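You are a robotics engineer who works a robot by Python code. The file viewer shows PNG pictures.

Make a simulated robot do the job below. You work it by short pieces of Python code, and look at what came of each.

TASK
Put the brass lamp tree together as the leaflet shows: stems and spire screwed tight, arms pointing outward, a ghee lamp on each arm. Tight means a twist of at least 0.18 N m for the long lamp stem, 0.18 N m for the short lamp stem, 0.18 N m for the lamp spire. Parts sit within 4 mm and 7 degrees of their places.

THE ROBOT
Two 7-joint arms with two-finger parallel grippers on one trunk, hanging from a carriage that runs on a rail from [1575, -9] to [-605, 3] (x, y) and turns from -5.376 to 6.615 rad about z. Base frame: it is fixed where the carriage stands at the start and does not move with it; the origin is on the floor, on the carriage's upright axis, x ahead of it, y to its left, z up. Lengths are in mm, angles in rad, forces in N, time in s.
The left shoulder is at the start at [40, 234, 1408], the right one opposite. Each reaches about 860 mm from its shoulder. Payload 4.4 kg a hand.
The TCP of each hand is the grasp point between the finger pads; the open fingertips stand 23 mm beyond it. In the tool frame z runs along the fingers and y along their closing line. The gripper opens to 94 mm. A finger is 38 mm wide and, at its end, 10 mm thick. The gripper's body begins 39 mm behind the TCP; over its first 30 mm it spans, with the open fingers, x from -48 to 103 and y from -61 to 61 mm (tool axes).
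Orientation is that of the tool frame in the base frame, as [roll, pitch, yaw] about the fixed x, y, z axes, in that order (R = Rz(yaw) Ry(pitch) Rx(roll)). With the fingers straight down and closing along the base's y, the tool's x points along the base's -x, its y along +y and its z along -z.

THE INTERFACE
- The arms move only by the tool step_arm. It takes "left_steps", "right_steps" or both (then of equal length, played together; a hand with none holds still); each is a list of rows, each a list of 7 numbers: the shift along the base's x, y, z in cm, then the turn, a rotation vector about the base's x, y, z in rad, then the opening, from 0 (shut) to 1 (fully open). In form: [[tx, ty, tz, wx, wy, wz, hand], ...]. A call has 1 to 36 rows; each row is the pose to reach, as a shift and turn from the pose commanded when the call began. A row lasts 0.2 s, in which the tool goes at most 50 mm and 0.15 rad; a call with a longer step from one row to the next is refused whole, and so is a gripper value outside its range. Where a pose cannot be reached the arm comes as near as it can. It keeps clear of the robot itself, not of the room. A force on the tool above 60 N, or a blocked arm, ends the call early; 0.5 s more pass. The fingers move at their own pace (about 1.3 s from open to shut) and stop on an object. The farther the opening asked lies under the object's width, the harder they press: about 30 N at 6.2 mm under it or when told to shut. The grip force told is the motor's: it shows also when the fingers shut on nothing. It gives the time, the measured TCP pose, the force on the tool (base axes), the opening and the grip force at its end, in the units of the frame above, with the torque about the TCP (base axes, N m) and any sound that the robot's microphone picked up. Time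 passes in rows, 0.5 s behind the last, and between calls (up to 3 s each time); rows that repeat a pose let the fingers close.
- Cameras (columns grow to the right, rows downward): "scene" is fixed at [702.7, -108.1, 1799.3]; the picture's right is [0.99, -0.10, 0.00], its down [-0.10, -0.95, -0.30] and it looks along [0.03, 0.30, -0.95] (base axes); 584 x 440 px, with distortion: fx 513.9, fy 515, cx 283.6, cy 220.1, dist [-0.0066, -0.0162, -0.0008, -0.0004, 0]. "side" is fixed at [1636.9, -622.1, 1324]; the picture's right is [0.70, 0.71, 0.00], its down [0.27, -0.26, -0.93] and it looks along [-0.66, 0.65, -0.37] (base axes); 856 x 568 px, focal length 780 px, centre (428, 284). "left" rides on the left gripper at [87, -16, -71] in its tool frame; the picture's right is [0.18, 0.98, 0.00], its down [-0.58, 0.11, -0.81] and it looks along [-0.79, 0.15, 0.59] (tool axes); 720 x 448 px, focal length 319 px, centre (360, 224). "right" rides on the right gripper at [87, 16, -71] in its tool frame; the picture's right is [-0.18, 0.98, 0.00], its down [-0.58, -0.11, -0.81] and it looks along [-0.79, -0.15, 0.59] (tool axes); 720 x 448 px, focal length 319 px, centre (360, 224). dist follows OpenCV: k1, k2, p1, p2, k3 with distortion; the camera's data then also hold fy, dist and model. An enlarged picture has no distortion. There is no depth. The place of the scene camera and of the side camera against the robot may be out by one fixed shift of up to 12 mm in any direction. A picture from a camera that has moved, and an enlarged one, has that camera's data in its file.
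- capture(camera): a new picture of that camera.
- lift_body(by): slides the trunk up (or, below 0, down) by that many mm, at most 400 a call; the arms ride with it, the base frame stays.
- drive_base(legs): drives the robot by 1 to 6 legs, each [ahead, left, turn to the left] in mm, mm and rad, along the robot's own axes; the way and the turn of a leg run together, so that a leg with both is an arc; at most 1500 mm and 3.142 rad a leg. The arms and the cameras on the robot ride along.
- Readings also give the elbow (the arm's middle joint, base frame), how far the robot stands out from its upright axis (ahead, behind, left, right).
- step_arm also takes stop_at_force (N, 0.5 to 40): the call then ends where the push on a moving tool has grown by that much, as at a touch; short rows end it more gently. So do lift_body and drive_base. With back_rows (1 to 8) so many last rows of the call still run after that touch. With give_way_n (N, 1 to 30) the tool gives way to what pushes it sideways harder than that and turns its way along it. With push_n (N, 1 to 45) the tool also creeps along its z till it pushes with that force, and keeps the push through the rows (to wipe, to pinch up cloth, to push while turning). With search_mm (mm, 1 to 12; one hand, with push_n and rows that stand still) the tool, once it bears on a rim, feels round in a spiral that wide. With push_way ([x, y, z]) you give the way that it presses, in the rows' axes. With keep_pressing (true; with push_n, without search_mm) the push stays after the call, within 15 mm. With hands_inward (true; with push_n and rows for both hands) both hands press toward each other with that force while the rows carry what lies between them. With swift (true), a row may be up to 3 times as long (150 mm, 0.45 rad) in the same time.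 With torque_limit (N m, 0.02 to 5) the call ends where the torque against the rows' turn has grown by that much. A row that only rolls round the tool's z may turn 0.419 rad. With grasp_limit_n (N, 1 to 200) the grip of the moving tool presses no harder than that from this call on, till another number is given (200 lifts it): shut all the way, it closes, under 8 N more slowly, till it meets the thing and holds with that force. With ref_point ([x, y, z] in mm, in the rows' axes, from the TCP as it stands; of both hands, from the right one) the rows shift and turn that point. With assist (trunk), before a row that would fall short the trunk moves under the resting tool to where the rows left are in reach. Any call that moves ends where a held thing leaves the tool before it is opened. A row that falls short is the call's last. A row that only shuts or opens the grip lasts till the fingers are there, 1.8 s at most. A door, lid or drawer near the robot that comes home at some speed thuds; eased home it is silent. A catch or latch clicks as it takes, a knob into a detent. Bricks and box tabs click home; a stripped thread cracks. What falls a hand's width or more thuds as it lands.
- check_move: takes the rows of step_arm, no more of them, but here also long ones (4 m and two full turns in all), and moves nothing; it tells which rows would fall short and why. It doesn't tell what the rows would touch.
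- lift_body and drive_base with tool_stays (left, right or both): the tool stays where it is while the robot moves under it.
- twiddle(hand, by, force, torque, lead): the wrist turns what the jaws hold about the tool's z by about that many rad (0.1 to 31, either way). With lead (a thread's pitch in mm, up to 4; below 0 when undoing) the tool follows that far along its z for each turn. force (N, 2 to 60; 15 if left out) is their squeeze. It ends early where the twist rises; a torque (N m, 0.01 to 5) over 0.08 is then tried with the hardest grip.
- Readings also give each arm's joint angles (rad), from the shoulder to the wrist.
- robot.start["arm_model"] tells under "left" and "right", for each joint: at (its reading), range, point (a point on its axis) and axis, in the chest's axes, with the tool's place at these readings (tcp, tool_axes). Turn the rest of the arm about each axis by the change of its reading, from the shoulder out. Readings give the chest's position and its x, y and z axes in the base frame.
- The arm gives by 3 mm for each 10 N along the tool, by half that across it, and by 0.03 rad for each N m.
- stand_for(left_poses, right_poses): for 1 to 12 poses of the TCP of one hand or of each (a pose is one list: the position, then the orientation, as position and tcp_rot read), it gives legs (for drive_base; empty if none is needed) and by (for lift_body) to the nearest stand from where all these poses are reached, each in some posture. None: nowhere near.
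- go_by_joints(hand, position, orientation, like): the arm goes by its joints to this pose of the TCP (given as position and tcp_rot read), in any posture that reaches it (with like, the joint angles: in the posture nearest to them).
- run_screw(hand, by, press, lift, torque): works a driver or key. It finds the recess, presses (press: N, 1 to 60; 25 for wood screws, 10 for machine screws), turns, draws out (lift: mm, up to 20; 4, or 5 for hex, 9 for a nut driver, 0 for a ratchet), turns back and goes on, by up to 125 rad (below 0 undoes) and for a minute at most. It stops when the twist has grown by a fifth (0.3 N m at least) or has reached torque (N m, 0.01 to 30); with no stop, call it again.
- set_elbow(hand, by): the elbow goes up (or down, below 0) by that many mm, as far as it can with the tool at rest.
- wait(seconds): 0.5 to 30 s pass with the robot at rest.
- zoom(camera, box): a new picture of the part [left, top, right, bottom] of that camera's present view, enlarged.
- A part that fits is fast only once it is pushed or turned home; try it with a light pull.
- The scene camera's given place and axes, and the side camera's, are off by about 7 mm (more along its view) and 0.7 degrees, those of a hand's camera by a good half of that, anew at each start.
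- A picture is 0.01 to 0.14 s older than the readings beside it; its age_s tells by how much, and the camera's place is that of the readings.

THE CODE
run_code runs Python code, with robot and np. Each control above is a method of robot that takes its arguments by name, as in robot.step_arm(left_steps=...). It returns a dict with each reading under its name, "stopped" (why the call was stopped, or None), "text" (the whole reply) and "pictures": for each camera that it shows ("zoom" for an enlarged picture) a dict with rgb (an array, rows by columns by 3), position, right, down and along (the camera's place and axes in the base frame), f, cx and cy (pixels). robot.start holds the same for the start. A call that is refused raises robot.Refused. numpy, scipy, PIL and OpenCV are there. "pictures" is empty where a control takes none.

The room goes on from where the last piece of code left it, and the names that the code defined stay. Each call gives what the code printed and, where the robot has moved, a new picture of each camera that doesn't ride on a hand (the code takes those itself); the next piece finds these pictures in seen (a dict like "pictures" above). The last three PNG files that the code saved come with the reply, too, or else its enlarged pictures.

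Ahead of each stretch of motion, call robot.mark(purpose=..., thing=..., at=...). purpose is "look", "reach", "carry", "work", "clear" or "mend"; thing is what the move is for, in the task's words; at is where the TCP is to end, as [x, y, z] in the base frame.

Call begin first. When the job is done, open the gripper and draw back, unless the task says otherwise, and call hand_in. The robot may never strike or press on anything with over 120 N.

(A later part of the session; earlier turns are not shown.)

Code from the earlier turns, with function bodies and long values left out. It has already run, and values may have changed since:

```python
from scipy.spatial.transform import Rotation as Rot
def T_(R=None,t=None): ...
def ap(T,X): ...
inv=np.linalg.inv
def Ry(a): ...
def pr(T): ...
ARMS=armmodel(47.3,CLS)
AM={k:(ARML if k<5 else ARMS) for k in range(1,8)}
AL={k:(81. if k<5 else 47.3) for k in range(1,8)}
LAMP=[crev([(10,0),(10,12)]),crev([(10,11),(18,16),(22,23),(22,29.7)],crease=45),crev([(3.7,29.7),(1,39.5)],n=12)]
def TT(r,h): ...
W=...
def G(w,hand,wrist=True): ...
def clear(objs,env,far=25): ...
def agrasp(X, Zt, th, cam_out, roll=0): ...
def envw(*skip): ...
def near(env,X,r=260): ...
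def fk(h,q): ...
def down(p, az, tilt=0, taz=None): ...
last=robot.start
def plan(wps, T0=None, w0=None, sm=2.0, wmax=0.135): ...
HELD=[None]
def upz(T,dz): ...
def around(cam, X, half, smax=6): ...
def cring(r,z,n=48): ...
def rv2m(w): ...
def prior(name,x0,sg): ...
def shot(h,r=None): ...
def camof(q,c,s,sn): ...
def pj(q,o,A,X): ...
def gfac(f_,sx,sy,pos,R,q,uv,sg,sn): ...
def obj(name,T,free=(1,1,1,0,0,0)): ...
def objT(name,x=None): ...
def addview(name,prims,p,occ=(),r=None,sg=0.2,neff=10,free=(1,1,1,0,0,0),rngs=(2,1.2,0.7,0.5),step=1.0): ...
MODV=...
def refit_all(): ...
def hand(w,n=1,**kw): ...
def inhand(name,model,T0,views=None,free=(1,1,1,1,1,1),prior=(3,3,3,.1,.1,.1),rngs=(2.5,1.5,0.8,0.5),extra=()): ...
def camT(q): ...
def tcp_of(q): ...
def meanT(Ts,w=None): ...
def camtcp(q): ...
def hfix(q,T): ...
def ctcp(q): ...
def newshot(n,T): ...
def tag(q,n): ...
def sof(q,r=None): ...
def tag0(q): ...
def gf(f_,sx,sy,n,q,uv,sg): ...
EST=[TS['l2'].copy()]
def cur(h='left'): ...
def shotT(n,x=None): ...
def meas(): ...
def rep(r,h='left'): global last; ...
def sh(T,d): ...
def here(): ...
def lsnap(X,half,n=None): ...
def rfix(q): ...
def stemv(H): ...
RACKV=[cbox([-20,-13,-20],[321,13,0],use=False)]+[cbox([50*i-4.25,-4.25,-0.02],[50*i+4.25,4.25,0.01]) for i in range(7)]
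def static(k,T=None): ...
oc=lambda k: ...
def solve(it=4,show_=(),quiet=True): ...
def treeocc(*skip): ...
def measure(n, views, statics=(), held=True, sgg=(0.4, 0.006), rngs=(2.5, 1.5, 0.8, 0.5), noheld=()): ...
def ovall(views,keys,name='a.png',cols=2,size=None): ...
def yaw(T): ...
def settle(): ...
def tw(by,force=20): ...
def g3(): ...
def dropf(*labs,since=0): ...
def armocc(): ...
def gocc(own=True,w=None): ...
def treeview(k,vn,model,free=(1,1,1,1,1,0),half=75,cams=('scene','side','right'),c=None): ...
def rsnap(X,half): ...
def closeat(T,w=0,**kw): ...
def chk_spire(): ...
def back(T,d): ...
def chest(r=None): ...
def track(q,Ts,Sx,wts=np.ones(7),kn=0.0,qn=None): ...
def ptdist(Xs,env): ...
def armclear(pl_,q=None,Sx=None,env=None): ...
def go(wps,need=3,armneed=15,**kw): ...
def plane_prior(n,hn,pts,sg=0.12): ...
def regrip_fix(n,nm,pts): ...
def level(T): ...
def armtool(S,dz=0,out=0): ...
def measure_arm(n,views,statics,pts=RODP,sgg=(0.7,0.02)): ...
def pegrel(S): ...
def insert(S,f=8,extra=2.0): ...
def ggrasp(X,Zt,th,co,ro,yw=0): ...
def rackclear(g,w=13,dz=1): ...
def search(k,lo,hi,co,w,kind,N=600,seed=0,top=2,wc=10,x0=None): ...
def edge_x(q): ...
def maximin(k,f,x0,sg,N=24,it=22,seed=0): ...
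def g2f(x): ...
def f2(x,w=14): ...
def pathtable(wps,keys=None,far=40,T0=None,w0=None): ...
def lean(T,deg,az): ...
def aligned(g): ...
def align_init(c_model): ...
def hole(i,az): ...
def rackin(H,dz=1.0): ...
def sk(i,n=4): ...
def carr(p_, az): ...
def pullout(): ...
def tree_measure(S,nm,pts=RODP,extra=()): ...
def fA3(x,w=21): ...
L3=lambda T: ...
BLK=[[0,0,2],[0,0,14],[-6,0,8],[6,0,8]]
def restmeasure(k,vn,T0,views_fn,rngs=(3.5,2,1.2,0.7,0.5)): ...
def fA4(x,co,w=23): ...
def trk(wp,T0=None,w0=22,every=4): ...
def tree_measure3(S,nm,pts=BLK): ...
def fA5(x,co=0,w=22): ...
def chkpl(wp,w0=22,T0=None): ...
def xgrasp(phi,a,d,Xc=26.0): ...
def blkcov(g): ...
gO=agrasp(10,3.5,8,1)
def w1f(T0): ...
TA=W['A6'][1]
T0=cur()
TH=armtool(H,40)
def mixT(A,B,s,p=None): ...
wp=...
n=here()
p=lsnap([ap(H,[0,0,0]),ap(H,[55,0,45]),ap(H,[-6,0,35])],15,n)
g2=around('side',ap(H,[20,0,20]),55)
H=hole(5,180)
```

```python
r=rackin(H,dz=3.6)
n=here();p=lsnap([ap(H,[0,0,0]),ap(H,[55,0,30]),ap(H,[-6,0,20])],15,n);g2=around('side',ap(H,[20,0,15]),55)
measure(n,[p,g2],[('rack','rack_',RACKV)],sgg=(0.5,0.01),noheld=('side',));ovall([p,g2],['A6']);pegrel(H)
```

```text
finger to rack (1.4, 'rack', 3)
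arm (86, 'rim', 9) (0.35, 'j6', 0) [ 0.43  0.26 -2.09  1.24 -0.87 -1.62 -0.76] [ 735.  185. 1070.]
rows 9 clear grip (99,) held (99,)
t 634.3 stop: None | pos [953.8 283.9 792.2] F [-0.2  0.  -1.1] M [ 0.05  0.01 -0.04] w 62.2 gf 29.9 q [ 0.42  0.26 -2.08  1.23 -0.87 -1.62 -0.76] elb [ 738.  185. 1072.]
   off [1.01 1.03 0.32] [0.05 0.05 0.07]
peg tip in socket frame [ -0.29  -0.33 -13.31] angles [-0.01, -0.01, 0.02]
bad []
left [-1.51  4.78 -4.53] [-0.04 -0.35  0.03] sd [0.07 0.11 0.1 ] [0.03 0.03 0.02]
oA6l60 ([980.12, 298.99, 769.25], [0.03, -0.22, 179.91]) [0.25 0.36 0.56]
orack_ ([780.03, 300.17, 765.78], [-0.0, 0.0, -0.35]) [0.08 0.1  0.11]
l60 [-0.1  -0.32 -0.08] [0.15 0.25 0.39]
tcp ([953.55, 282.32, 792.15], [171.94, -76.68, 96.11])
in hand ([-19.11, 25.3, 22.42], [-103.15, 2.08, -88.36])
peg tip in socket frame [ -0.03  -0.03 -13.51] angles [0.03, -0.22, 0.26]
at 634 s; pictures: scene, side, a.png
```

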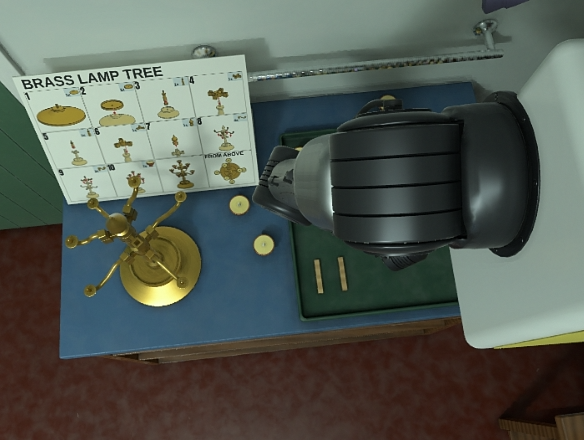

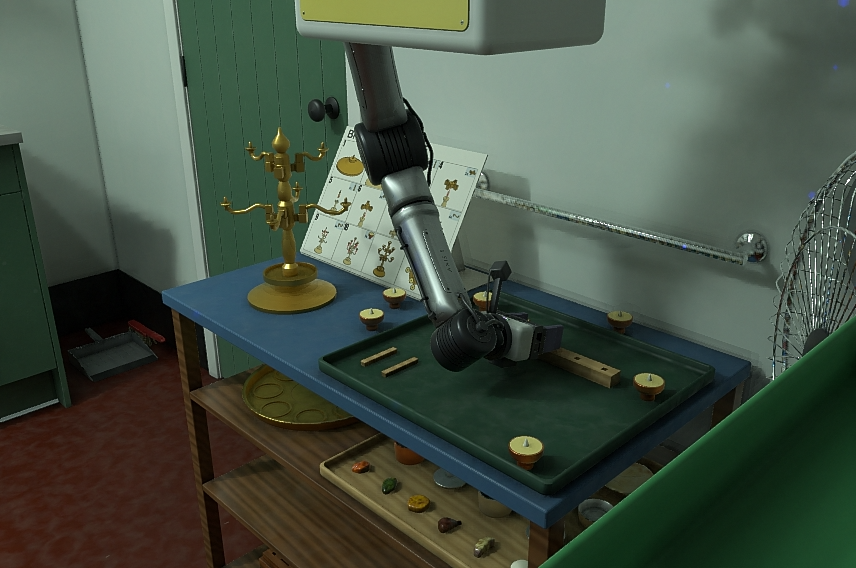

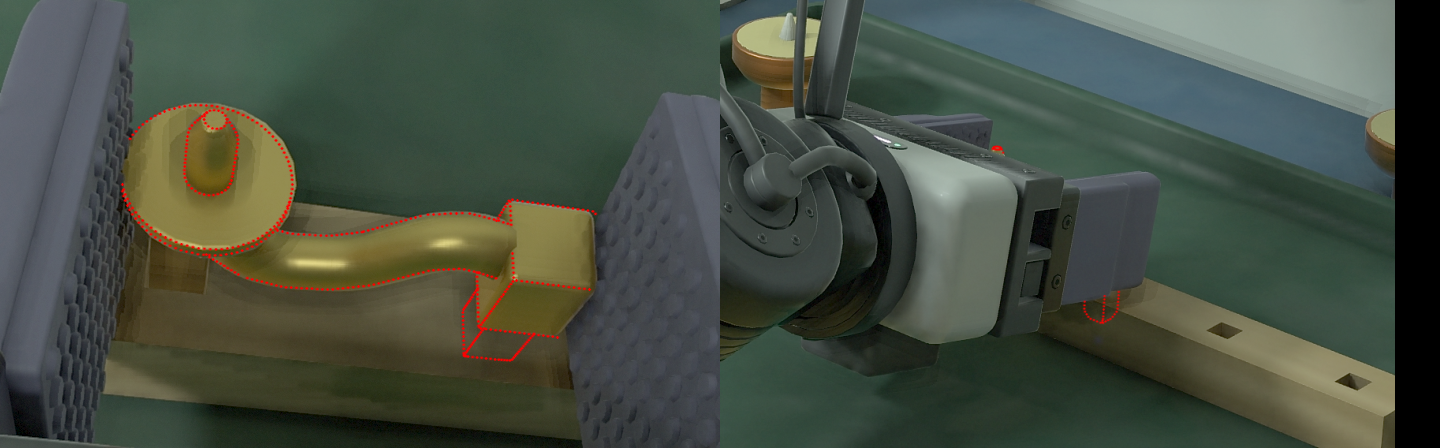

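```python
W6sv=W['A6'];W['A6']=(ARMS,sk(0,3)@T_(Ry(0.02),[0,0,0.4]))
for a in LAMP: print(a.V.min(0).round(1),a.V.max(0).round(1))
def lgrasp(tau,az,dep=12):
    # tool in an upright lamp's frame: wrist and camera lean toward az by tau (tau<0: camera on the upper side); rim band 'dep' behind the tips
    T=down([0,0,0],az,tau);T[:3,3]=np.array([0,0,26.3])-(23-dep)*T[:3,2];return T
def pin(k): return ap(W[k][1],[AL[int(k[1])],0,20])
env=envw()
for k in('A1','A2','A3','A4','A7','A5','A6'):
    P=pin(k);a0=np.degrees(np.arctan2(*(P[:2]-[458.3,166.6])[::-1]));print(k,P.round(1),round(a0))
    e2=near({a:b for a,b in env.items() if a!=k},P,260)
    for tau in((0,10,20,30,35) if k in('A1','A2','A3','A4') else (0,)):
        o=[]
        for da in range(-150,181,30):
            T=T_(None,P)@lgrasp(tau,a0+da);o.append(round(clear([(G(56,'left'),T),(G(44,'left'),upz(T,16))],e2,far=30)[0]))
        print('   tau',tau,o)
W['A6']=W6sv
```

```text
[-10. -10.   0.] [10. 10. 12.]
[-22. -22.  11.] [22.  22.  29.7]
[-3.7 -3.7 29.7] [ 3.7  3.7 39.5]
A1 [381.4 248.8 928.2] 133
   tau 0 [-3, 22, 30, 30, 30, 30, 30, 30, 30, -4, 6, -8]
   tau 10 [-10, 20, 21, 30, 30, 30, 30, 30, 20, -5, -3, -11]
   tau 20 [-4, 16, 16, 30, 30, 30, 30, 30, 12, 2, 1, -9]
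   tau 30 [-2, 9, 16, 30, 30, 30, 30, 30, 12, 5, -2, -11]
   tau 35 [-1, 4, 16, 30, 30, 30, 30, 30, 12, 1, -4, -22]
A2 [376.1  90.1 927.8] -137
   tau 0 [20, 20, 4, 2, 0, 8, 1, 0, 4, 2, 0, -8]
   tau 10 [10, 8, -4, 2, 1, 13, 12, 10, 13, 2, -7, -11]
   tau 20 [-4, -6, -10, 2, 5, 20, 21, 19, 20, 4, -10, -11]
   tau 30 [-14, -14, -11, 2, 9, 18, 30, 30, 27, 7, -6, -13]
   tau 35 [-16, -16, -11, 2, 17, 30, 30, 30, 27, 9, -6, -23]
A3 [540.4 243.7 927.9] 43
   tau 0 [-4, -1, 1, -3, -2, 6, -4, -1, 1, 16, 7, -8]
   tau 10 [-4, -1, 9, 6, 9, 10, -1, -1, -6, 4, 6, -11]
   tau 20 [-6, 1, 16, 16, 18, 11, 4, -1, -11, -7, -7, -13]
   tau 30 [-6, 5, 16, 30, 30, 16, 10, -1, -12, -16, -15, -14]
   tau 35 [-4, 8, 23, 28, 30, 30, 13, 0, -11, -16, -16, -22]
A4 [535.1  84.8 928. ] -47
   tau 0 [-6, -11, -11, -11, -7, -11, -10, -11, -11, -11, -7, -9]
   tau 10 [-10, -12, -12, -9, -6, -6, -6, -6, -12, -12, -11, -11]
   tau 20 [-12, -12, -11, 1, 0, 1, 0, 0, -9, -12, -12, -13]
   tau 30 [-12, -12, -4, 4, 7, 10, 8, 4, -1, -11, -12, -12]
   tau 35 [-15, -11, -2, 6, 12, 15, 13, 7, 1, -8, -14, -22]
A7 [ 381.3  150.7 1022. ] -168
   tau 0 [30, 18, 24, 18, 30, 30, 30, 18, 24, 18, 30, 30]
A5 [ 483.3  240.9 1022.1] 71
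   tau 0 [30, 18, 25, 18, 30, 30, 30, 18, 25, 18, 30, 30]
A6 [ 510.5  107.4 1022.1] -49
   tau 0 [30, 18, 25, 18, 30, 30, 30, 18, 25, 18, 30, 30]
at 634 s; pictures: none, as the robot has not moved
```

```python
def nullmove(q,dz,Sx):
    q=np.array(q,float);T0=fk('left',q)[0];z0=ap(Sx,fk('left',q)[1])[3][2];lastz=z0
    for i in range(400):
        Tq,pts,axs=fk('left',q);J=np.vstack([np.cross(axs,Tq[:3,3]-pts).T/300,axs.T]);nv=np.linalg.svd(J)[2][-1]
        z=ap(Sx,pts)[3][2];z2=ap(Sx,fk('left',q+0.005*nv)[1])[3][2]
        if (z-z0)*np.sign(dz)>=abs(dz) or abs(z2-z)<0.02: break
        q=q+0.01*nv*np.sign((z2-z)*dz);q=track(q,[Sx@T0],Sx)[0][0]
    return q
Hh=hole(5,180);TO=upz(Hh,2)@gO
qa=track(last['left_joint angles'],[T for T,w in plan([(upz(back(cur(),10),45),76,25),(upz(TO,45),26,25),(TO,26,20)])],chest())[-1][0]
LP={k:W[k][1][:3,3].copy() for k in W if k[0]=='L'}
W['A6']=(ARMS,sk(0,3)@T_(Ry(0.02),[0,0,0.4]))
jobs=[('L3',270,'A4',313,35),('L2',300,'A3',355,25),('L1',265,'A2',260,22),('L5',235,'A1',215,5),('L4',290,'A7',290,0),('L6',290,'A5',290,0),('L7',290,'A6',290,0)]
def route(a,b):
    return mixT(a,b,0.5,(a[:3,3]+b[:3,3])/2*[1,1,0]+[0,0,max(a[2,3],b[2,3])*0.6+min(a[2,3],b[2,3])*0.4+30])
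def simrest(q,verbose=True):
    T=TO;segs=[('A6',[(upz(TO,50),0,25),(down([760,250,910],235,5),0,45),(down([590,150,1030],290,8),0,45),(upz(sk(0,3)@gO,40),0,30),(sk(0,3)@gO,0,20)])]
    prev=upz(sk(0,3)@gO,45)
    for L,az,A,az2,tau in jobs:
        Tp=T_(None,LP[L])@lgrasp(tau,az);Tq=T_(None,pin(A))@lgrasp(tau,az2);h1=back(Tp,45);h2=upz(back(Tq,30),20)
        segs.append((L,[(prev,0,30),(route(prev,h1),0,45),(h1,0,45),(Tp,0,20)]));segs.append((A,[(h1,0,30),(route(h1,h2),0,45),(h2,0,45),(Tq,0,20)]));prev=h2
    for nm,wp in segs:
        pl=plan(wp,T0=T,w0=0);a=armclear(pl,q=q,env={k:v for k,v in envw().items() if k[0]!='L'});q=a[2];T=pl[-1][0];print('  ',nm,a[0],a[1],q.round(2),a[3])
for dz in (0,-22,-36):
    q=qa if dz==0 else nullmove(qa,dz,chest());print(dz,q.round(2),ap(chest(),fk('left',q)[1])[3].round());simrest(q)
W['A6']=W6sv
```

```text
0 [ 0.27  0.42 -1.21  1.55  0.49 -1.15 -0.48] [ 676.  156. 1075.]
   A6 (28, 'A6', 5) (0.11, 'j4', 15) [-0.36  1.94 -1.13  2.19 -0.08 -0.39  2.56] [ 442.  110. 1511.]
   L3 (34, 'A6', 11) (0.08, 'j4', 6) [ 0.31  0.12 -0.96  1.06 -0.27 -0.83  1.17] [ 787.  175. 1061.]
   A4 (56, 'A6', 6) (0.1, 'j4', 13) [-0.88  1.52 -0.79  2.21 -0.57 -1.2   2.7 ] [ 426.   42. 1370.]
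   L2 (107, 'A6', 9) (0.04, 'j4', 5) [ 0.17 -0.24 -1.11  0.95 -0.4  -1.32  1.8 ] [ 919.  114. 1063.]
   A3 (80, 'A6', 20) (0.1, 'j6', 10) [-0.58  0.64  0.2   2.1   0.21 -1.59  1.7 ] [ 565.  -84. 1148.]
   L1 (84, 'A6', 0) (0.06, 'j4', 6) [-0.35 -0.02 -1.22  1.35 -0.75 -1.17  1.4 ] [ 831.  -76. 1058.]
   A2 (144, 'spire', 23) (-0.23, 'j7', 23) [-0.84  1.75 -0.98  1.63 -1.67 -0.65  3.23] [ 428.  101. 1427.]
   L5 (68, 'A6', 14) (-0.23, 'j7', 0) [-0.19  0.57 -0.81  1.76  0.22 -1.12  0.29] [ 613.   11. 1088.]
   A1 (64, 'A6', 2) (0.34, 'j4', 7) [-0.39  1.64 -0.69  1.52  1.98 -0.47 -1.28] [ 425.   84. 1409.]
   L4 (57, 'leaflet', 16) (-0.78, 'j1', 16) [-1.93  2.78  0.39  1.44  0.86 -0.32  2.22] [ 690.  370. 1260.]
   A7 (60, 'leaflet', 0) (-0.76, 'j1', 0) [-0.48  2.05 -1.08  1.85  0.23  0.15  1.96] [ 459.  141. 1539.]
   L6 (78, 'A3', 15) (-0.84, 'j1', 15) [-1.99  2.5   0.28  1.52  0.05 -0.29  2.79] [ 594.  320. 1260.]
   A5 (83, 'A3', 0) (-0.82, 'j1', 0) [-0.8   2.24 -0.65  2.05 -0.03 -0.03  2.5 ] [ 501.  230. 1548.]
   L7 (96, 'A3', 13) (-0.95, 'j1', 13) [-2.1   2.51  0.31  1.71 -0.05 -0.56  2.88] [ 595.  302. 1231.]
   A6 (99, 'A3', 0) (-0.93, 'j1', 0) [-0.57  2.09 -1.06  2.28 -0.4  -0.3   2.59] [ 465.  159. 1541.]
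-22 [ 0.09  0.33 -0.91  1.55  0.37 -1.25 -0.7 ] [ 705.  100. 1053.]
   A6 (62, 'A6', 5) (0.11, 'j4', 15) [-0.88  0.43  0.84  2.19  0.79 -1.52  0.45] [ 613. -191. 1187.]
   L3 (110, 'rail', 20) (0.08, 'j4', 6) [ 0.14 -0.07 -0.48  1.06 -0.45 -0.73  0.79] [ 844.  122. 1048.]
   A4 (116, 'rail', 0) (-0.08, 'j1', 15) [-1.06  0.09  0.6   2.21  0.28 -0.74  0.54] [ 734. -265. 1210.]
   L2 (155, 'rack', 21) (0.04, 'j4', 5) [ 0.08 -0.3  -0.91  0.95 -0.59 -1.26  1.69] [ 935.   85. 1065.]
   A3 (86, 'A6', 20) (0.12, 'j2', 0) [-0.53  0.45  0.31  2.1   0.11 -1.62  1.48] [ 622.  -90. 1110.]
   L1 (89, 'A6', 0) (0.06, 'j4', 6) [-0.45 -0.06 -1.07  1.35 -0.85 -1.08  1.31] [ 844. -107. 1072.]
   A2 (143, 'spire', 23) (-0.23, 'j7', 23) [-0.92  1.76 -0.93  1.63 -1.66 -0.67  3.23] [ 429.  107. 1425.]
   L5 (68, 'A6', 14) (-0.23, 'j7', 0) [-0.19  0.58 -0.81  1.76  0.22 -1.12  0.29] [ 613.   11. 1088.]
   A1 (64, 'A6', 2) (0.34, 'j4', 7) [-0.39  1.64 -0.69  1.52  1.98 -0.47 -1.28] [ 425.   84. 1409.]
   L4 (57, 'leaflet', 16) (-0.78, 'j1', 16) [-1.93  2.78  0.39  1.44  0.86 -0.32  2.22] [ 690.  370. 1260.]
   A7 (60, 'leaflet', 0) (-0.76, 'j1', 0) [-0.48  2.05 -1.08  1.85  0.23  0.15  1.96] [ 459.  141. 1539.]
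   L6 (78, 'A3', 15) (-0.84, 'j1', 15) [-1.99  2.5   0.28  1.52  0.05 -0.29  2.79] [ 594.  320. 1260.]
   A5 (83, 'A3', 0) (-0.82, 'j1', 0) [-0.8   2.24 -0.65  2.05 -0.03 -0.03  2.5 ] [ 501.  230. 1548.]
   L7 (96, 'A3', 13) (-0.95, 'j1', 13) [-2.1   2.51  0.31  1.71 -0.05 -0.56  2.88] [ 595.  302. 1231.]
   A6 (99, 'A3', 0) (-0.93, 'j1', 0) [-0.57  2.09 -1.06  2.28 -0.4  -0.3   2.59] [ 465.  159. 1541.]
-36 [-0.07  0.16 -0.61  1.55  0.21 -1.32 -0.95] [ 756.   46. 1039.]
   A6 (111, 'A6', 22) (0.11, 'j4', 15) [-0.67  0.26  0.94  2.19  0.67 -1.71  0.23] [ 669. -157. 1123.]
   L3 (113, 'rail', 20) (0.08, 'j4', 6) [ 0.1  -0.16 -0.3   1.06 -0.5  -0.68  0.63] [ 872.  109. 1050.]
   A4 (119, 'rail', 0) (0.0, 'j1', 15) [-0.99 -0.    0.68  2.21  0.36 -0.78  0.35] [ 768. -255. 1187.]
   L2 (155, 'rack', 21) (0.04, 'j4', 5) [ 0.08 -0.3  -0.91  0.95 -0.59 -1.26  1.69] [ 935.   85. 1065.]
   A3 (86, 'A6', 20) (0.12, 'j2', 0) [-0.53  0.45  0.31  2.1   0.11 -1.62  1.48] [ 622.  -90. 1110.]
   L1 (89, 'A6', 0) (0.06, 'j4', 6) [-0.45 -0.06 -1.07  1.35 -0.85 -1.08  1.31] [ 844. -107. 1072.]
   A2 (143, 'spire', 23) (-0.23, 'j7', 23) [-0.92  1.76 -0.93  1.63 -1.66 -0.67  3.23] [ 429.  107. 1425.]
   L5 (68, 'A6', 14) (-0.23, 'j7', 0) [-0.19  0.58 -0.81  1.76  0.22 -1.12  0.29] [ 613.   11. 1088.]
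   A1 (64, 'A6', 2) (0.34, 'j4', 7) [-0.39  1.64 -0.69  1.52  1.98 -0.47 -1.28] [ 425.   84. 1409.]
   L4 (57, 'leaflet', 16) (-0.78, 'j1', 16) [-1.93  2.78  0.39  1.44  0.86 -0.32  2.22] [ 690.  370. 1260.]
   A7 (60, 'leaflet', 0) (-0.76, 'j1', 0) [-0.48  2.05 -1.08  1.85  0.23  0.15  1.96] [ 459.  141. 1539.]
   L6 (78, 'A3', 15) (-0.84, 'j1', 15) [-1.99  2.5   0.28  1.52  0.05 -0.29  2.79] [ 594.  320. 1260.]
   A5 (83, 'A3', 0) (-0.82, 'j1', 0) [-0.8   2.24 -0.65  2.05 -0.03 -0.03  2.5 ] [ 501.  230. 1548.]
   L7 (96, 'A3', 13) (-0.95, 'j1', 13) [-2.1   2.51  0.31  1.71 -0.05 -0.56  2.88] [ 595.  302. 1231.]
   A6 (99, 'A3', 0) (-0.93, 'j1', 0) [-0.57  2.09 -1.06  2.28 -0.4  -0.3   2.59] [ 465.  159. 1541.]
at 634 s; pictures: none, as the robot has not moved
```

```python
H=hole(5,180);gO=agrasp(10,3.5,8,1);TAl=H@T_(None,[0,0,2.0])
robot.mark(purpose='reach',thing='block of the third short arm, gripped from above',at=L3(TAl@gO))
hand(74);HELD[0]=None;W['A6']=(ARMS,TAl);T0=cur();TO=TAl@gO;TOh=back(TO,38)
wp=[(sh(T0,[0,-2,12]),76,8),(sh(T0,[0,-8,38]),76,18),(mixT(T0,TOh,0.5,(T0[:3,3]+TOh[:3,3])/2*[1,1,0]+[0,-4,848]),55,20),(TOh,26,20)]
pathtable(wp);r=go(wp,need=1.0)
```

```text
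t 635.3 stop: None | pos [953.8 283.9 792.2] F [-0.6 -0.8 -0.4] M [ 0.   -0.02 -0.02] w 74.0 gf 0.0 q [ 0.42  0.26 -2.08  1.23 -0.87 -1.62 -0.76] elb [ 738.  185. 1072.]
20 {'rack': (3.1, 3, 0), 'A6': (5.0, 0, 0), 'tray': (11.9, 8, 0), 'table': (17.9, 8, 0)}
arm (87, 'rim', 0) (0.32, 'j6', 4) [ 0.29  0.47 -1.2   1.7   0.51 -1.25 -0.44] [ 658.  159. 1084.]
rows 20 clear grip (2.1, 'rack', 3, 0) held (99,)
t 640.1 stop: None | pos [960.9 301.4 831.1] F [-0.4 -0.4 -0.1] M [0.   0.   0.01] w 29.9 gf 0.0 q [ 0.28  0.47 -1.18  1.7   0.51 -1.25 -0.46] elb [ 658.  156. 1081.]
   off [-0.16  1.16 -0.28] [-0.17  0.09  0.04]
at 640 s; pictures: scene, side
```

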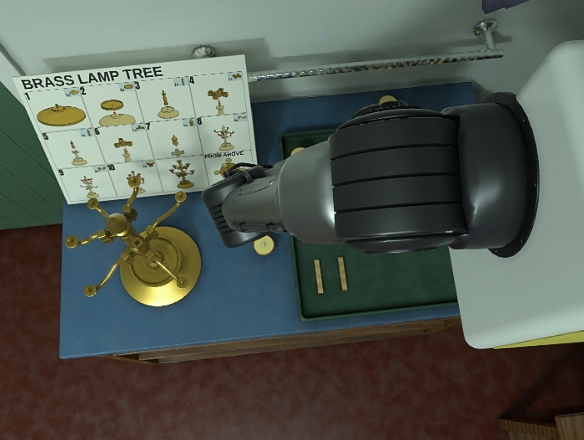

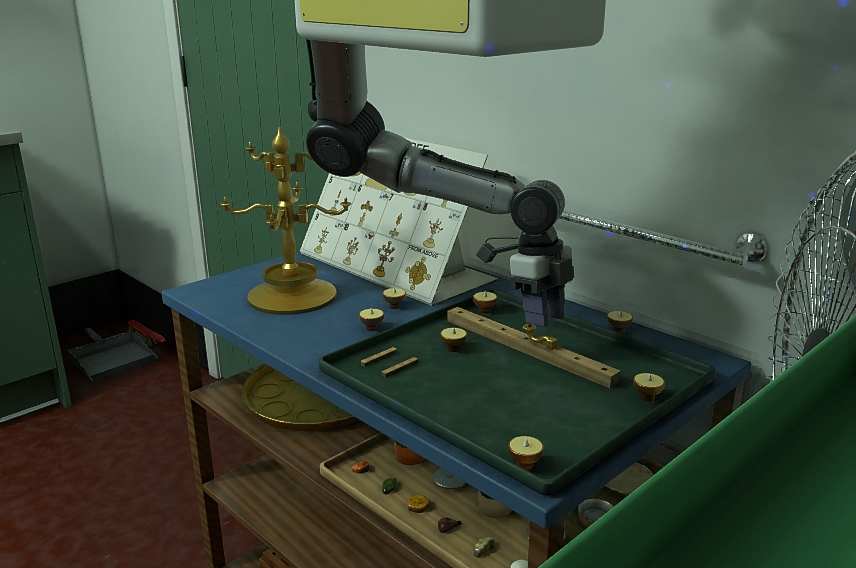

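```python
for dz in(-28,-34,-40):
    q=nullmove(last['left_joint angles'],dz,chest());print(dz,q.round(2),ap(chest(),fk('left',q)[1])[3].round())
r=rep(robot.set_elbow(hand='left',by=-35));EST[0]=meanT([cur(),TT(r,'left'),meas()],[1,1,1])
n,vs=restmeasure('A6','A6r',TAl,lambda n:[lsnap([ap(H,[-6,0,0]),ap(H,[50,0,25])],22,n),around('side',ap(H,[20,0,15]),50)])
measure(n,vs,[('rack','rack_',RACKV)],held=False);W['A6']=(ARMS,objT('A6r'));TA=W['A6'][1];H=hole(5,180)
print('in hole',pr(inv(H)@TA));print('target in tool',pr(inv(cur())@TA@gO))
```

```text
-28 [ 0.06  0.35 -0.85  1.7   0.37 -1.37 -0.71] [ 696.   92. 1053.]
-34 [ 0.01  0.3  -0.76  1.7   0.32 -1.4  -0.79] [ 711.   74. 1047.]
-40 [-0.06  0.23 -0.65  1.7   0.26 -1.43 -0.89] [ 733.   53. 1042.]
t 641.2 stop: None | pos [961.3 300.7 832. ] F [ 0.  -0.1  0.9] M [-0.01  0.03 -0.03] w 26.2 gf 0.2 q [ 0.02  0.31 -0.79  1.69  0.34 -1.39 -0.76] elb [ 708.   78. 1049.]
bad []
left [-1.51  4.77 -4.53] [-0.04 -0.35  0.03] sd [0.07 0.11 0.1 ] [0.03 0.03 0.02]
oA6r ([980.45, 299.18, 766.05], [0.13, -2.68, 179.49]) [0.34 0.42 0.35]
l61 [-0.05 -0.16 -0.18] [0.39 0.36 0.4 ]
tcp ([961.63, 299.6, 832.03], [-179.71, 8.1, 179.68])
bad []
left [-1.51  4.78 -4.52] [-0.04 -0.35  0.03] sd [0.07 0.11 0.09] [0.03 0.03 0.02]
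orack_ ([780.02, 300.18, 765.77], [-0.0, 0.0, -0.34]) [0.08 0.1  0.11]
l61 [ 0.24 -0.55  0.03] [0.25 0.15 0.27]
tcp ([961.92, 299.21, 832.25], [-179.71, 8.11, 179.65])
in hole ([-0.74, 0.22, 0.52], [0.13, -2.66, -0.19])
target in tool ([-1.28, -0.02, 39.68], [-0.14, 2.77, 0.15])
at 641 s; pictures: scene, side, a.png
```

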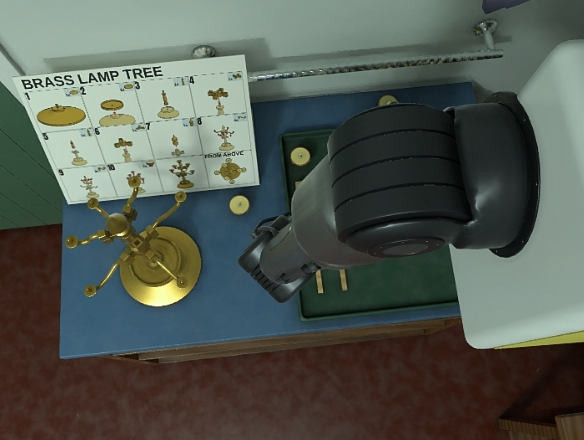

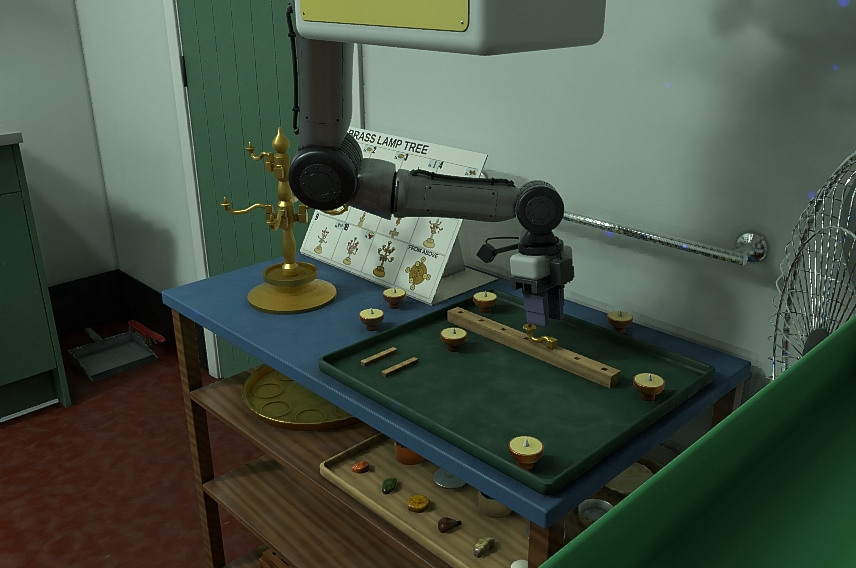

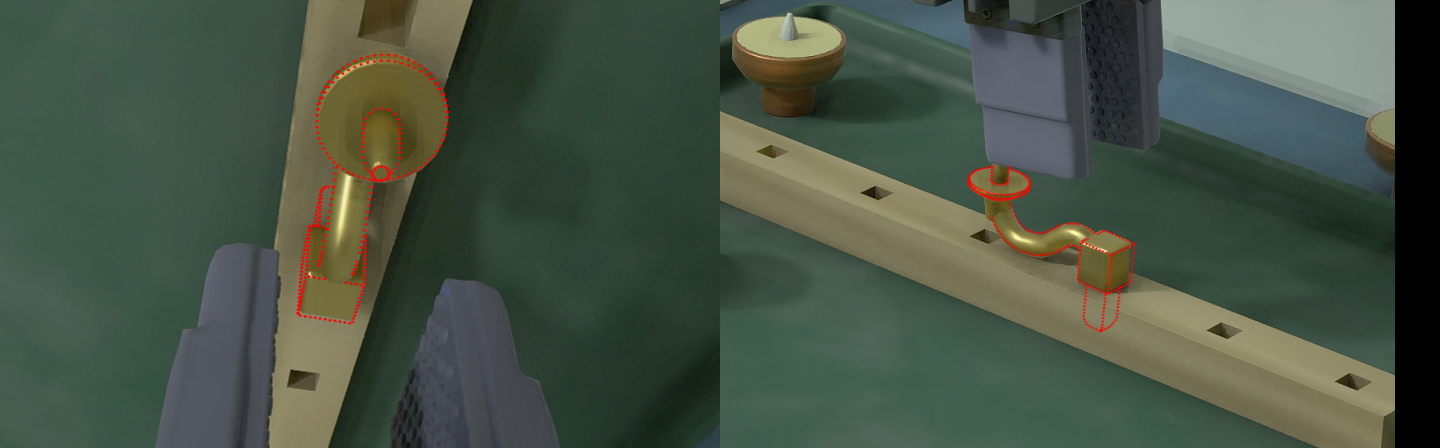

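```python
gO=agrasp(10,3.8,8,1);TG=TA@gO
r=go([(back(TG,22),26,8),(TG,26,5)],need=2,stop_at_force=4,sm=1)
n=here();p=lsnap([ap(H,[-6,0,0]),ap(H,[50,0,25])],22,n);g2=around('side',ap(H,[20,0,15]),50)
measure(n,[p,g2],[('A6','A6r',MODV['A6']),('rack','rack_',RACKV)],held=False);TA=W['A6'][1];TG=TA@gO
d=inv(cur())@TG;print('target in tool',pr(d))
if not r['stopped'] and np.abs(d[:3,3]).max()<2.5:
    closeat(cur()@T_(None,d[:3,3]*(np.abs(d[:3,3])>0.7))) if np.abs(d[:3,3]).max()>0.7 else hand(0)
    HELD[0]=('A6',inv(cur())@W['A6'][1]);align_init([0,0,8])
    n=here();p=lsnap([ap(H,[-6,0,0]),ap(H,[50,0,25])],22,n);g2=around('side',ap(H,[20,0,15]),50)
    measure_arm(n,[p,g2],[('rack','rack_',RACKV)],pts=BLK,sgg=(0.5,0.02))
    S=sk(0,3)
    wp=[(upz(cur(),24),0,6),(upz(cur(),50),0,16),(carr([790,260,880],225),0,45),(carr([625,175,985],280),0,45),(carr([530,120,1050],306),0,35),(armtool(S,42,12),0,18),(armtool(S,28,2),0,8),(armtool(S,21.5,0.3),0,4)]
    pathtable(wp);pl=trk(wp,w0=0,every=3)
ovall([p,g2],['A6'])
```

```text
arm (125, 'A4', 0) (0.62, 'j6', 0) [ 0.04  0.26 -0.82  1.54  0.28 -1.31 -0.76] [ 726.   83. 1046.]
rows 8 clear grip (3.0, 'rack', 0, 7) held (99,)
t 643.3 stop: None | pos [969.1 298.3 792.1] F [ 0.6 -0.2  0.2] M [ 0.02 -0.04 -0.01] w 26.2 gf 0.0 q [ 0.04  0.26 -0.83  1.54  0.28 -1.31 -0.75] elb [ 728.   83. 1048.]
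   off [ 0.16 -1.02  0.3 ] [0.17 0.22 0.1 ]
bad [('A6rside', 4.6)]
left [-1.51  4.77 -4.52] [-0.03 -0.35  0.03] sd [0.07 0.11 0.09] [0.03 0.03 0.02]
oA6r ([980.56, 298.67, 766.43], [-0.05, -2.52, 179.29]) [0.18 0.19 0.22]
orack_ ([780.03, 300.17, 765.79], [-0.0, 0.0, -0.34]) [0.08 0.1  0.11]
l62 [-0.19  0.18 -0.81] [0.21 0.13 0.23]
tcp ([968.66, 298.83, 792.73], [-179.92, 5.26, 179.52])
target in tool ([0.04, -0.03, -0.84], [-0.11, -0.22, 0.24])
t 644.2 stop: None | pos [968.6 299.3 793.9] F [-0.7 -0.3  1. ] M [ 0.01 -0.02  0.01] w 12.5 gf 30.4 q [ 0.04  0.27 -0.83  1.54  0.28 -1.31 -0.75] elb [ 724.   88. 1046.]
bad []
left [-1.5   4.76 -4.51] [-0.03 -0.35  0.03] sd [0.07 0.1  0.09] [0.03 0.03 0.02]
oA6l63 ([980.73, 298.91, 766.73], [0.63, -2.32, 179.9]) [0.21 0.29 0.26]
orack_ ([780.02, 300.17, 765.79], [-0.0, 0.0, -0.34]) [0.07 0.1  0.11]
l63 [0.21 0.24 0.16] [0.19 0.14 0.29]
tcp ([968.79, 299.07, 793.73], [-179.93, 5.26, 179.52])
in hand ([-9.41, -0.02, 27.98], [-179.48, 7.58, -0.4])
bad []
left [-1.5   4.76 -4.51] [-0.03 -0.34  0.03] sd [0.07 0.1  0.09] [0.03 0.03 0.02]
in hand ([-9.41, -0.04, 27.98], [-179.77, 7.58, -0.22]) world ([980.73, 298.89, 766.73], [0.32, -2.31, 179.73])
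30 {'rack': (-10.1, 1, 1), 'hub3': (4.5, 1, 29), 'tray': (5.8, 1, 0), 'spire': (7.6, 3, 29), 'table': (11.8, 1, 0), 'short': (18.2, 0, 29)}
0 [969. 299. 795.] [ 0.04  0.27 -0.83  1.55  0.28 -1.32 -0.75] elb [ 725.   84. 1047.] wr [954. 299. 957.]
3 [969. 299. 811.] [ 0.04  0.28 -0.82  1.61  0.28 -1.37 -0.74] elb [ 720.   83. 1047.] wr [954. 299. 973.]
6 [955. 295. 846.] [ 0.01  0.32 -0.78  1.76  0.29 -1.46 -0.68] elb [ 703.   73. 1051.] wr [ 939.  295. 1007.]
9 [858. 271. 881.] [-0.21  0.48 -0.54  2.    0.32 -1.45 -0.42] elb [ 640.    6. 1074.] wr [ 842.  261. 1042.]
12 [764. 241. 918.] [-0.46  0.58 -0.24  2.18  0.4  -1.42 -0.15] elb [ 597.  -62. 1114.] wr [ 752.  224. 1079.]
15 [696. 202. 965.] [-0.71  0.56  0.09  2.33  0.46 -1.44  0.1 ] elb [ 590. -129. 1153.] wr [ 691.  181. 1125.]
18 [ 627.  162. 1012.] [-0.89  0.48  0.45  2.42  0.6  -1.48  0.3 ] elb [ 605. -185. 1186.] wr [ 631.  141. 1173.]
21 [ 552.  119. 1065.] [-0.95  0.35  0.84  2.43  0.79 -1.61  0.39] elb [ 637. -216. 1195.] wr [ 564.  101. 1226.]
24 [ 500.  123. 1070.] [-0.88  0.39  0.94  2.31  0.83 -1.66  0.43] elb [ 625. -197. 1182.] wr [ 514.  108. 1231.]
27 [ 488.  132. 1054.] [-0.84  0.41  0.91  2.24  0.81 -1.63  0.42] elb [ 619. -186. 1176.] wr [ 503.  117. 1215.]
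29 [ 488.  133. 1051.] [-0.84  0.4   0.9   2.23  0.8  -1.63  0.42] elb [ 620. -185. 1175.] wr [ 502.  118. 1211.]
((105, 'A4', 8), (0.07, 'j4', 20), array([-0.84,  0.4 ,  0.9 ,  2.23,  0.8 , -1.63,  0.42]), array([ 620., -185., 1175.]))
every row is in reach
at 644 s; pictures: scene, side, a.png
```

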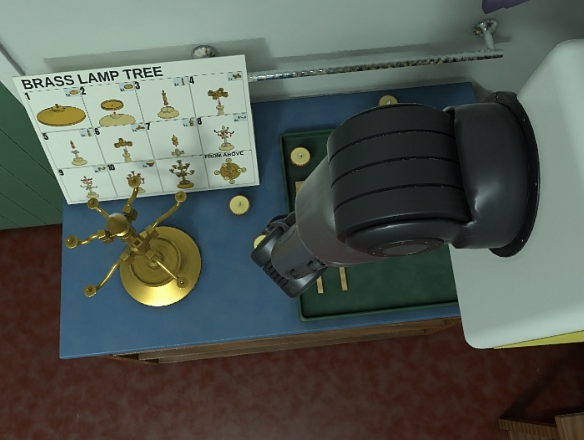

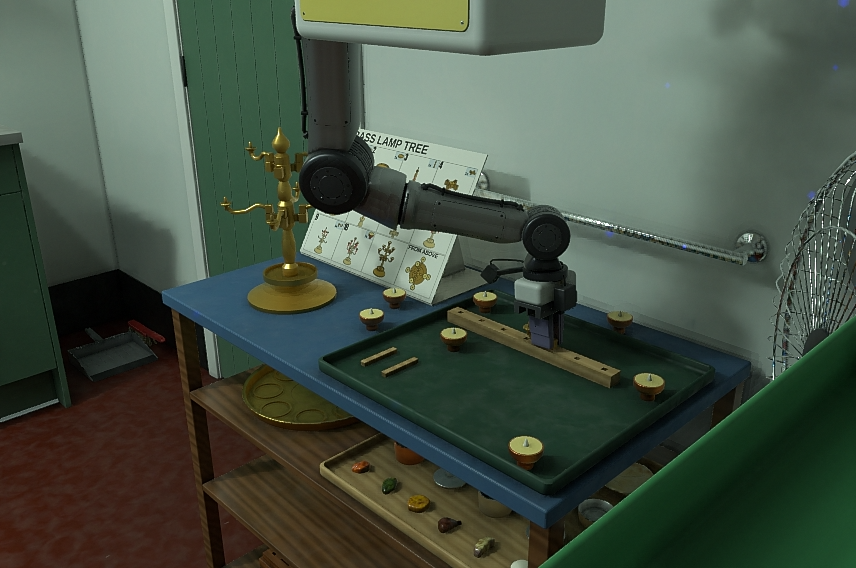

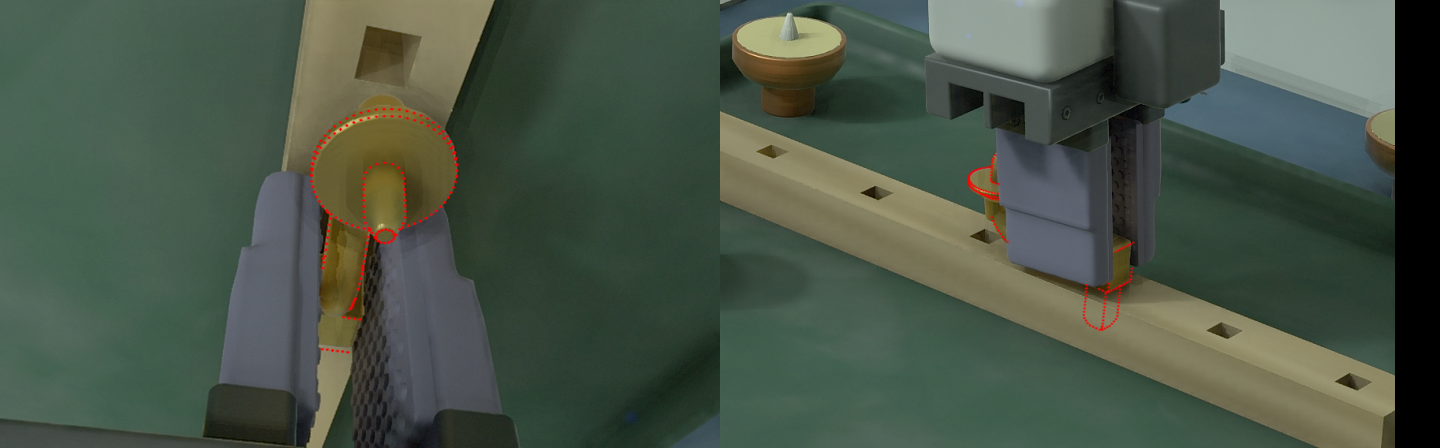

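```python
robot.mark(purpose='carry',thing='third short arm into the three-socket hub',at=L3(armtool(S,0)))
pullout()
wp=[(upz(cur(),26),0,16),(carr([790,265,870],225),0,45),(carr([620,185,965],280),0,45),(carr([528,122,1040],306),0,35),(armtool(S,38,12),0,18),(armtool(S,27,2),0,8),(armtool(S,21.5,0.3),0,4)]
pathtable(wp)
r=go(wp,armneed=50);settle()
n=here();p=lsnap([ap(S,[0,0,0]),ap(S,[47,0,45])],22,n);g2=around('side',ap(S,[10,0,15]),40);g4=rsnap(ap(S,[10,0,15]),45)
measure(n,[p,g2,g4],[('hub3','hub3V',MODV['hub3'])],sgg=(0.4,0.008));regrip_fix(n,'A6',BLK)
ovall([p,g2,g4],['A6','hub3']);S=sk(0,3);pegrel(S)
```

```text
arm (133, 'A4', 5) (0.63, 'j6', 5) [ 0.04  0.28 -0.82  1.62  0.29 -1.38 -0.74] [ 719.   83. 1048.]
rows 5 clear grip (99,) held (99,)
t 645.6 stop: None | pos [968.3 299.6 815.9] F [-0.1  0.4 -0.7] M [0.03 0.01 0.  ] w 12.5 gf 30.1 q [ 0.04  0.28 -0.82  1.63  0.28 -1.38 -0.74] elb [ 720.   83. 1048.]
   off [0.14 0.24 0.45] [0.09 0.12 0.1 ]
26 {'hub3': (4.5, 1, 25), 'spire': (7.6, 3, 25), 'rack': (10.0, 1, 0), 'short': (18.2, 0, 25)}
arm (106, 'A4', 4) (0.11, 'j4', 17) [-0.85  0.41  0.9   2.23  0.81 -1.62  0.43] [ 617. -187. 1178.]
rows 26 clear grip (7.6, 'spire', 3, 25) held (4.5, 'hub3', 1, 25)
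t 651.2 stop: None | pos [ 487.4  132.8 1051. ] F [ 0.   0.  -0.4] M [-0.01 -0.02  0.  ] w 12.5 gf 29.9 q [-0.86  0.42  0.89  2.23  0.81 -1.6   0.43] elb [ 618. -186. 1184.]
   off [-0.57 -0.31  0.87] [-0.19  0.33 -0.19]
t 652.2 stop: None | pos [ 487.6  132.6 1050.7] F [-0.2 -0.3 -0.7] M [-0.03 -0.01  0.02] w 12.5 gf 30.0 q [-0.86  0.42  0.89  2.23  0.81 -1.6   0.43] elb [ 618. -186. 1184.]
bad [('A6l64right', 4.6), ('hub3Vleft', 3.2), ('hub3Vside', 3.6), ('hub3Vright', 4.9)]
left [-1.5   4.76 -4.53] [-0.03 -0.35  0.03] sd [0.07 0.1  0.09] [0.03 0.03 0.02]
oA6l64 ([478.13, 142.12, 1023.63], [-0.65, -0.01, -48.45]) [0.25 0.21 0.24]
ohub3V ([458.4, 166.31, 984.77], [0.1, 0.06, -48.43]) [0.13 0.13 0.13]
l64 [-0.33 -0.46 -0.54] [0.21 0.21 0.24]
tcp ([487.17, 132.39, 1050.47], [179.48, 7.63, -48.87])
in hand ([-9.58, 0.15, 28.37], [179.81, 7.64, -0.35])
bad []
left [-1.5   4.76 -4.53] [-0.03 -0.34  0.03] sd [0.07 0.1  0.09] [0.03 0.03 0.02]
in hand ([-9.56, 0.03, 28.35], [179.83, 7.64, -0.21]) world ([478.23, 142.17, 1023.65], [-0.65, -0.01, -48.59])
peg tip in socket frame [ 0.22 -1.37  3.88] angles [-0.65, -0.01, -0.16]
at 652 s; pictures: scene, side, a.png
```

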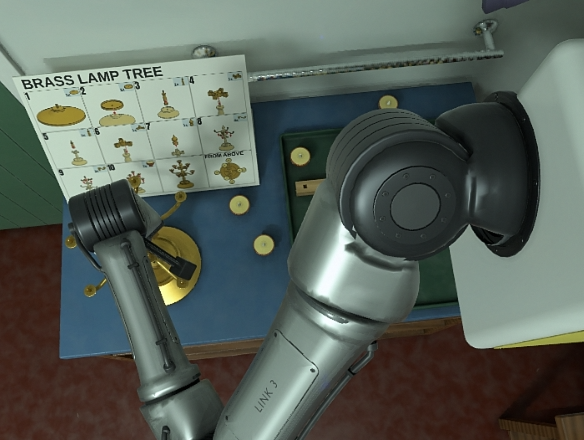

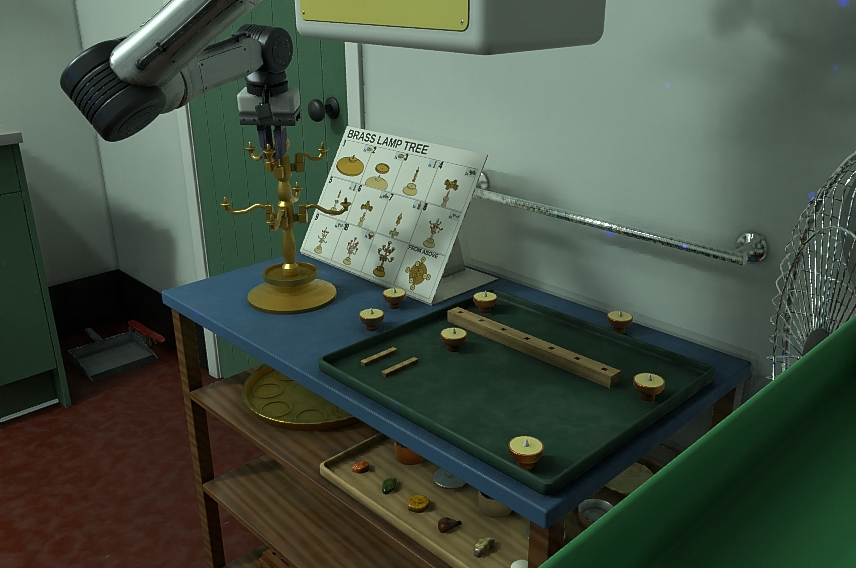

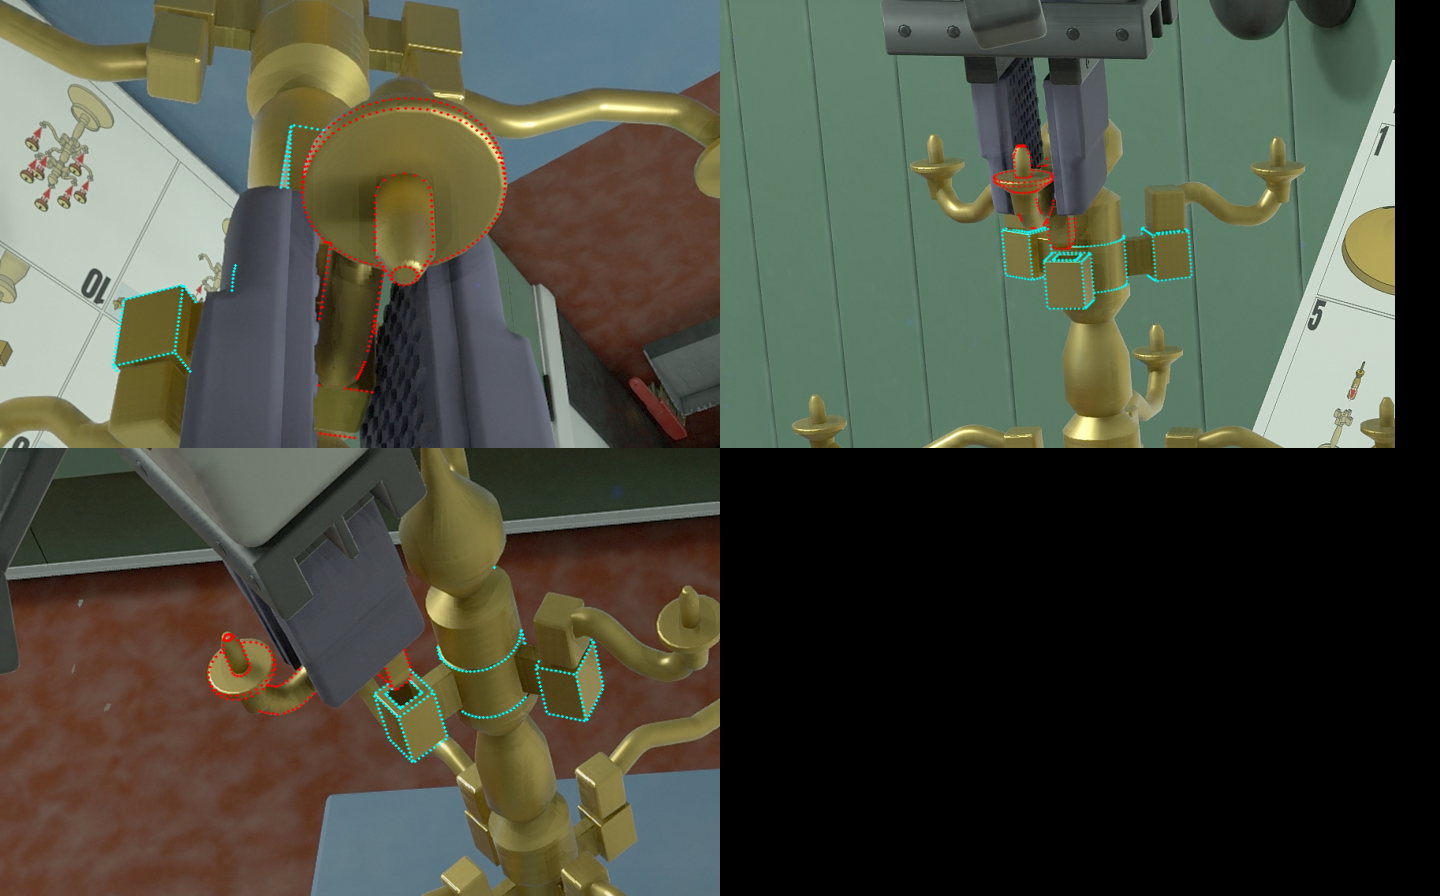

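```python
r=insert(S,f=7,extra=1.5)
g2=around('side',ap(S,[10,0,10]),40);g4=rsnap(ap(S,[10,0,15]),40);ovall([g2,g4],['A6','hub3']);SA6=S.copy()
```

```text
arm (141, 'spire', 13) (0.28, 'j4', 0) [-0.85  0.4   0.85  2.19  0.78 -1.55  0.41] [ 622. -187. 1176.]
rows 13 clear grip (99,) held (99,)
t 655.0 stop: None | pos [ 487.9  134.3 1029.5] F [0.8 0.  2.7] M [-0.03 -0.01  0.04] w 12.5 gf 29.8 q [-0.85  0.4   0.85  2.19  0.78 -1.56  0.42] elb [ 622. -185. 1177.]
   off [0.31 0.63 2.19] [-0.02 -0.04  0.32]
peg tip in socket frame [ -0.07   0.18 -17.85] angles [0.01, -0.01, 0.1]
at 655 s; pictures: scene, side, a.png
```

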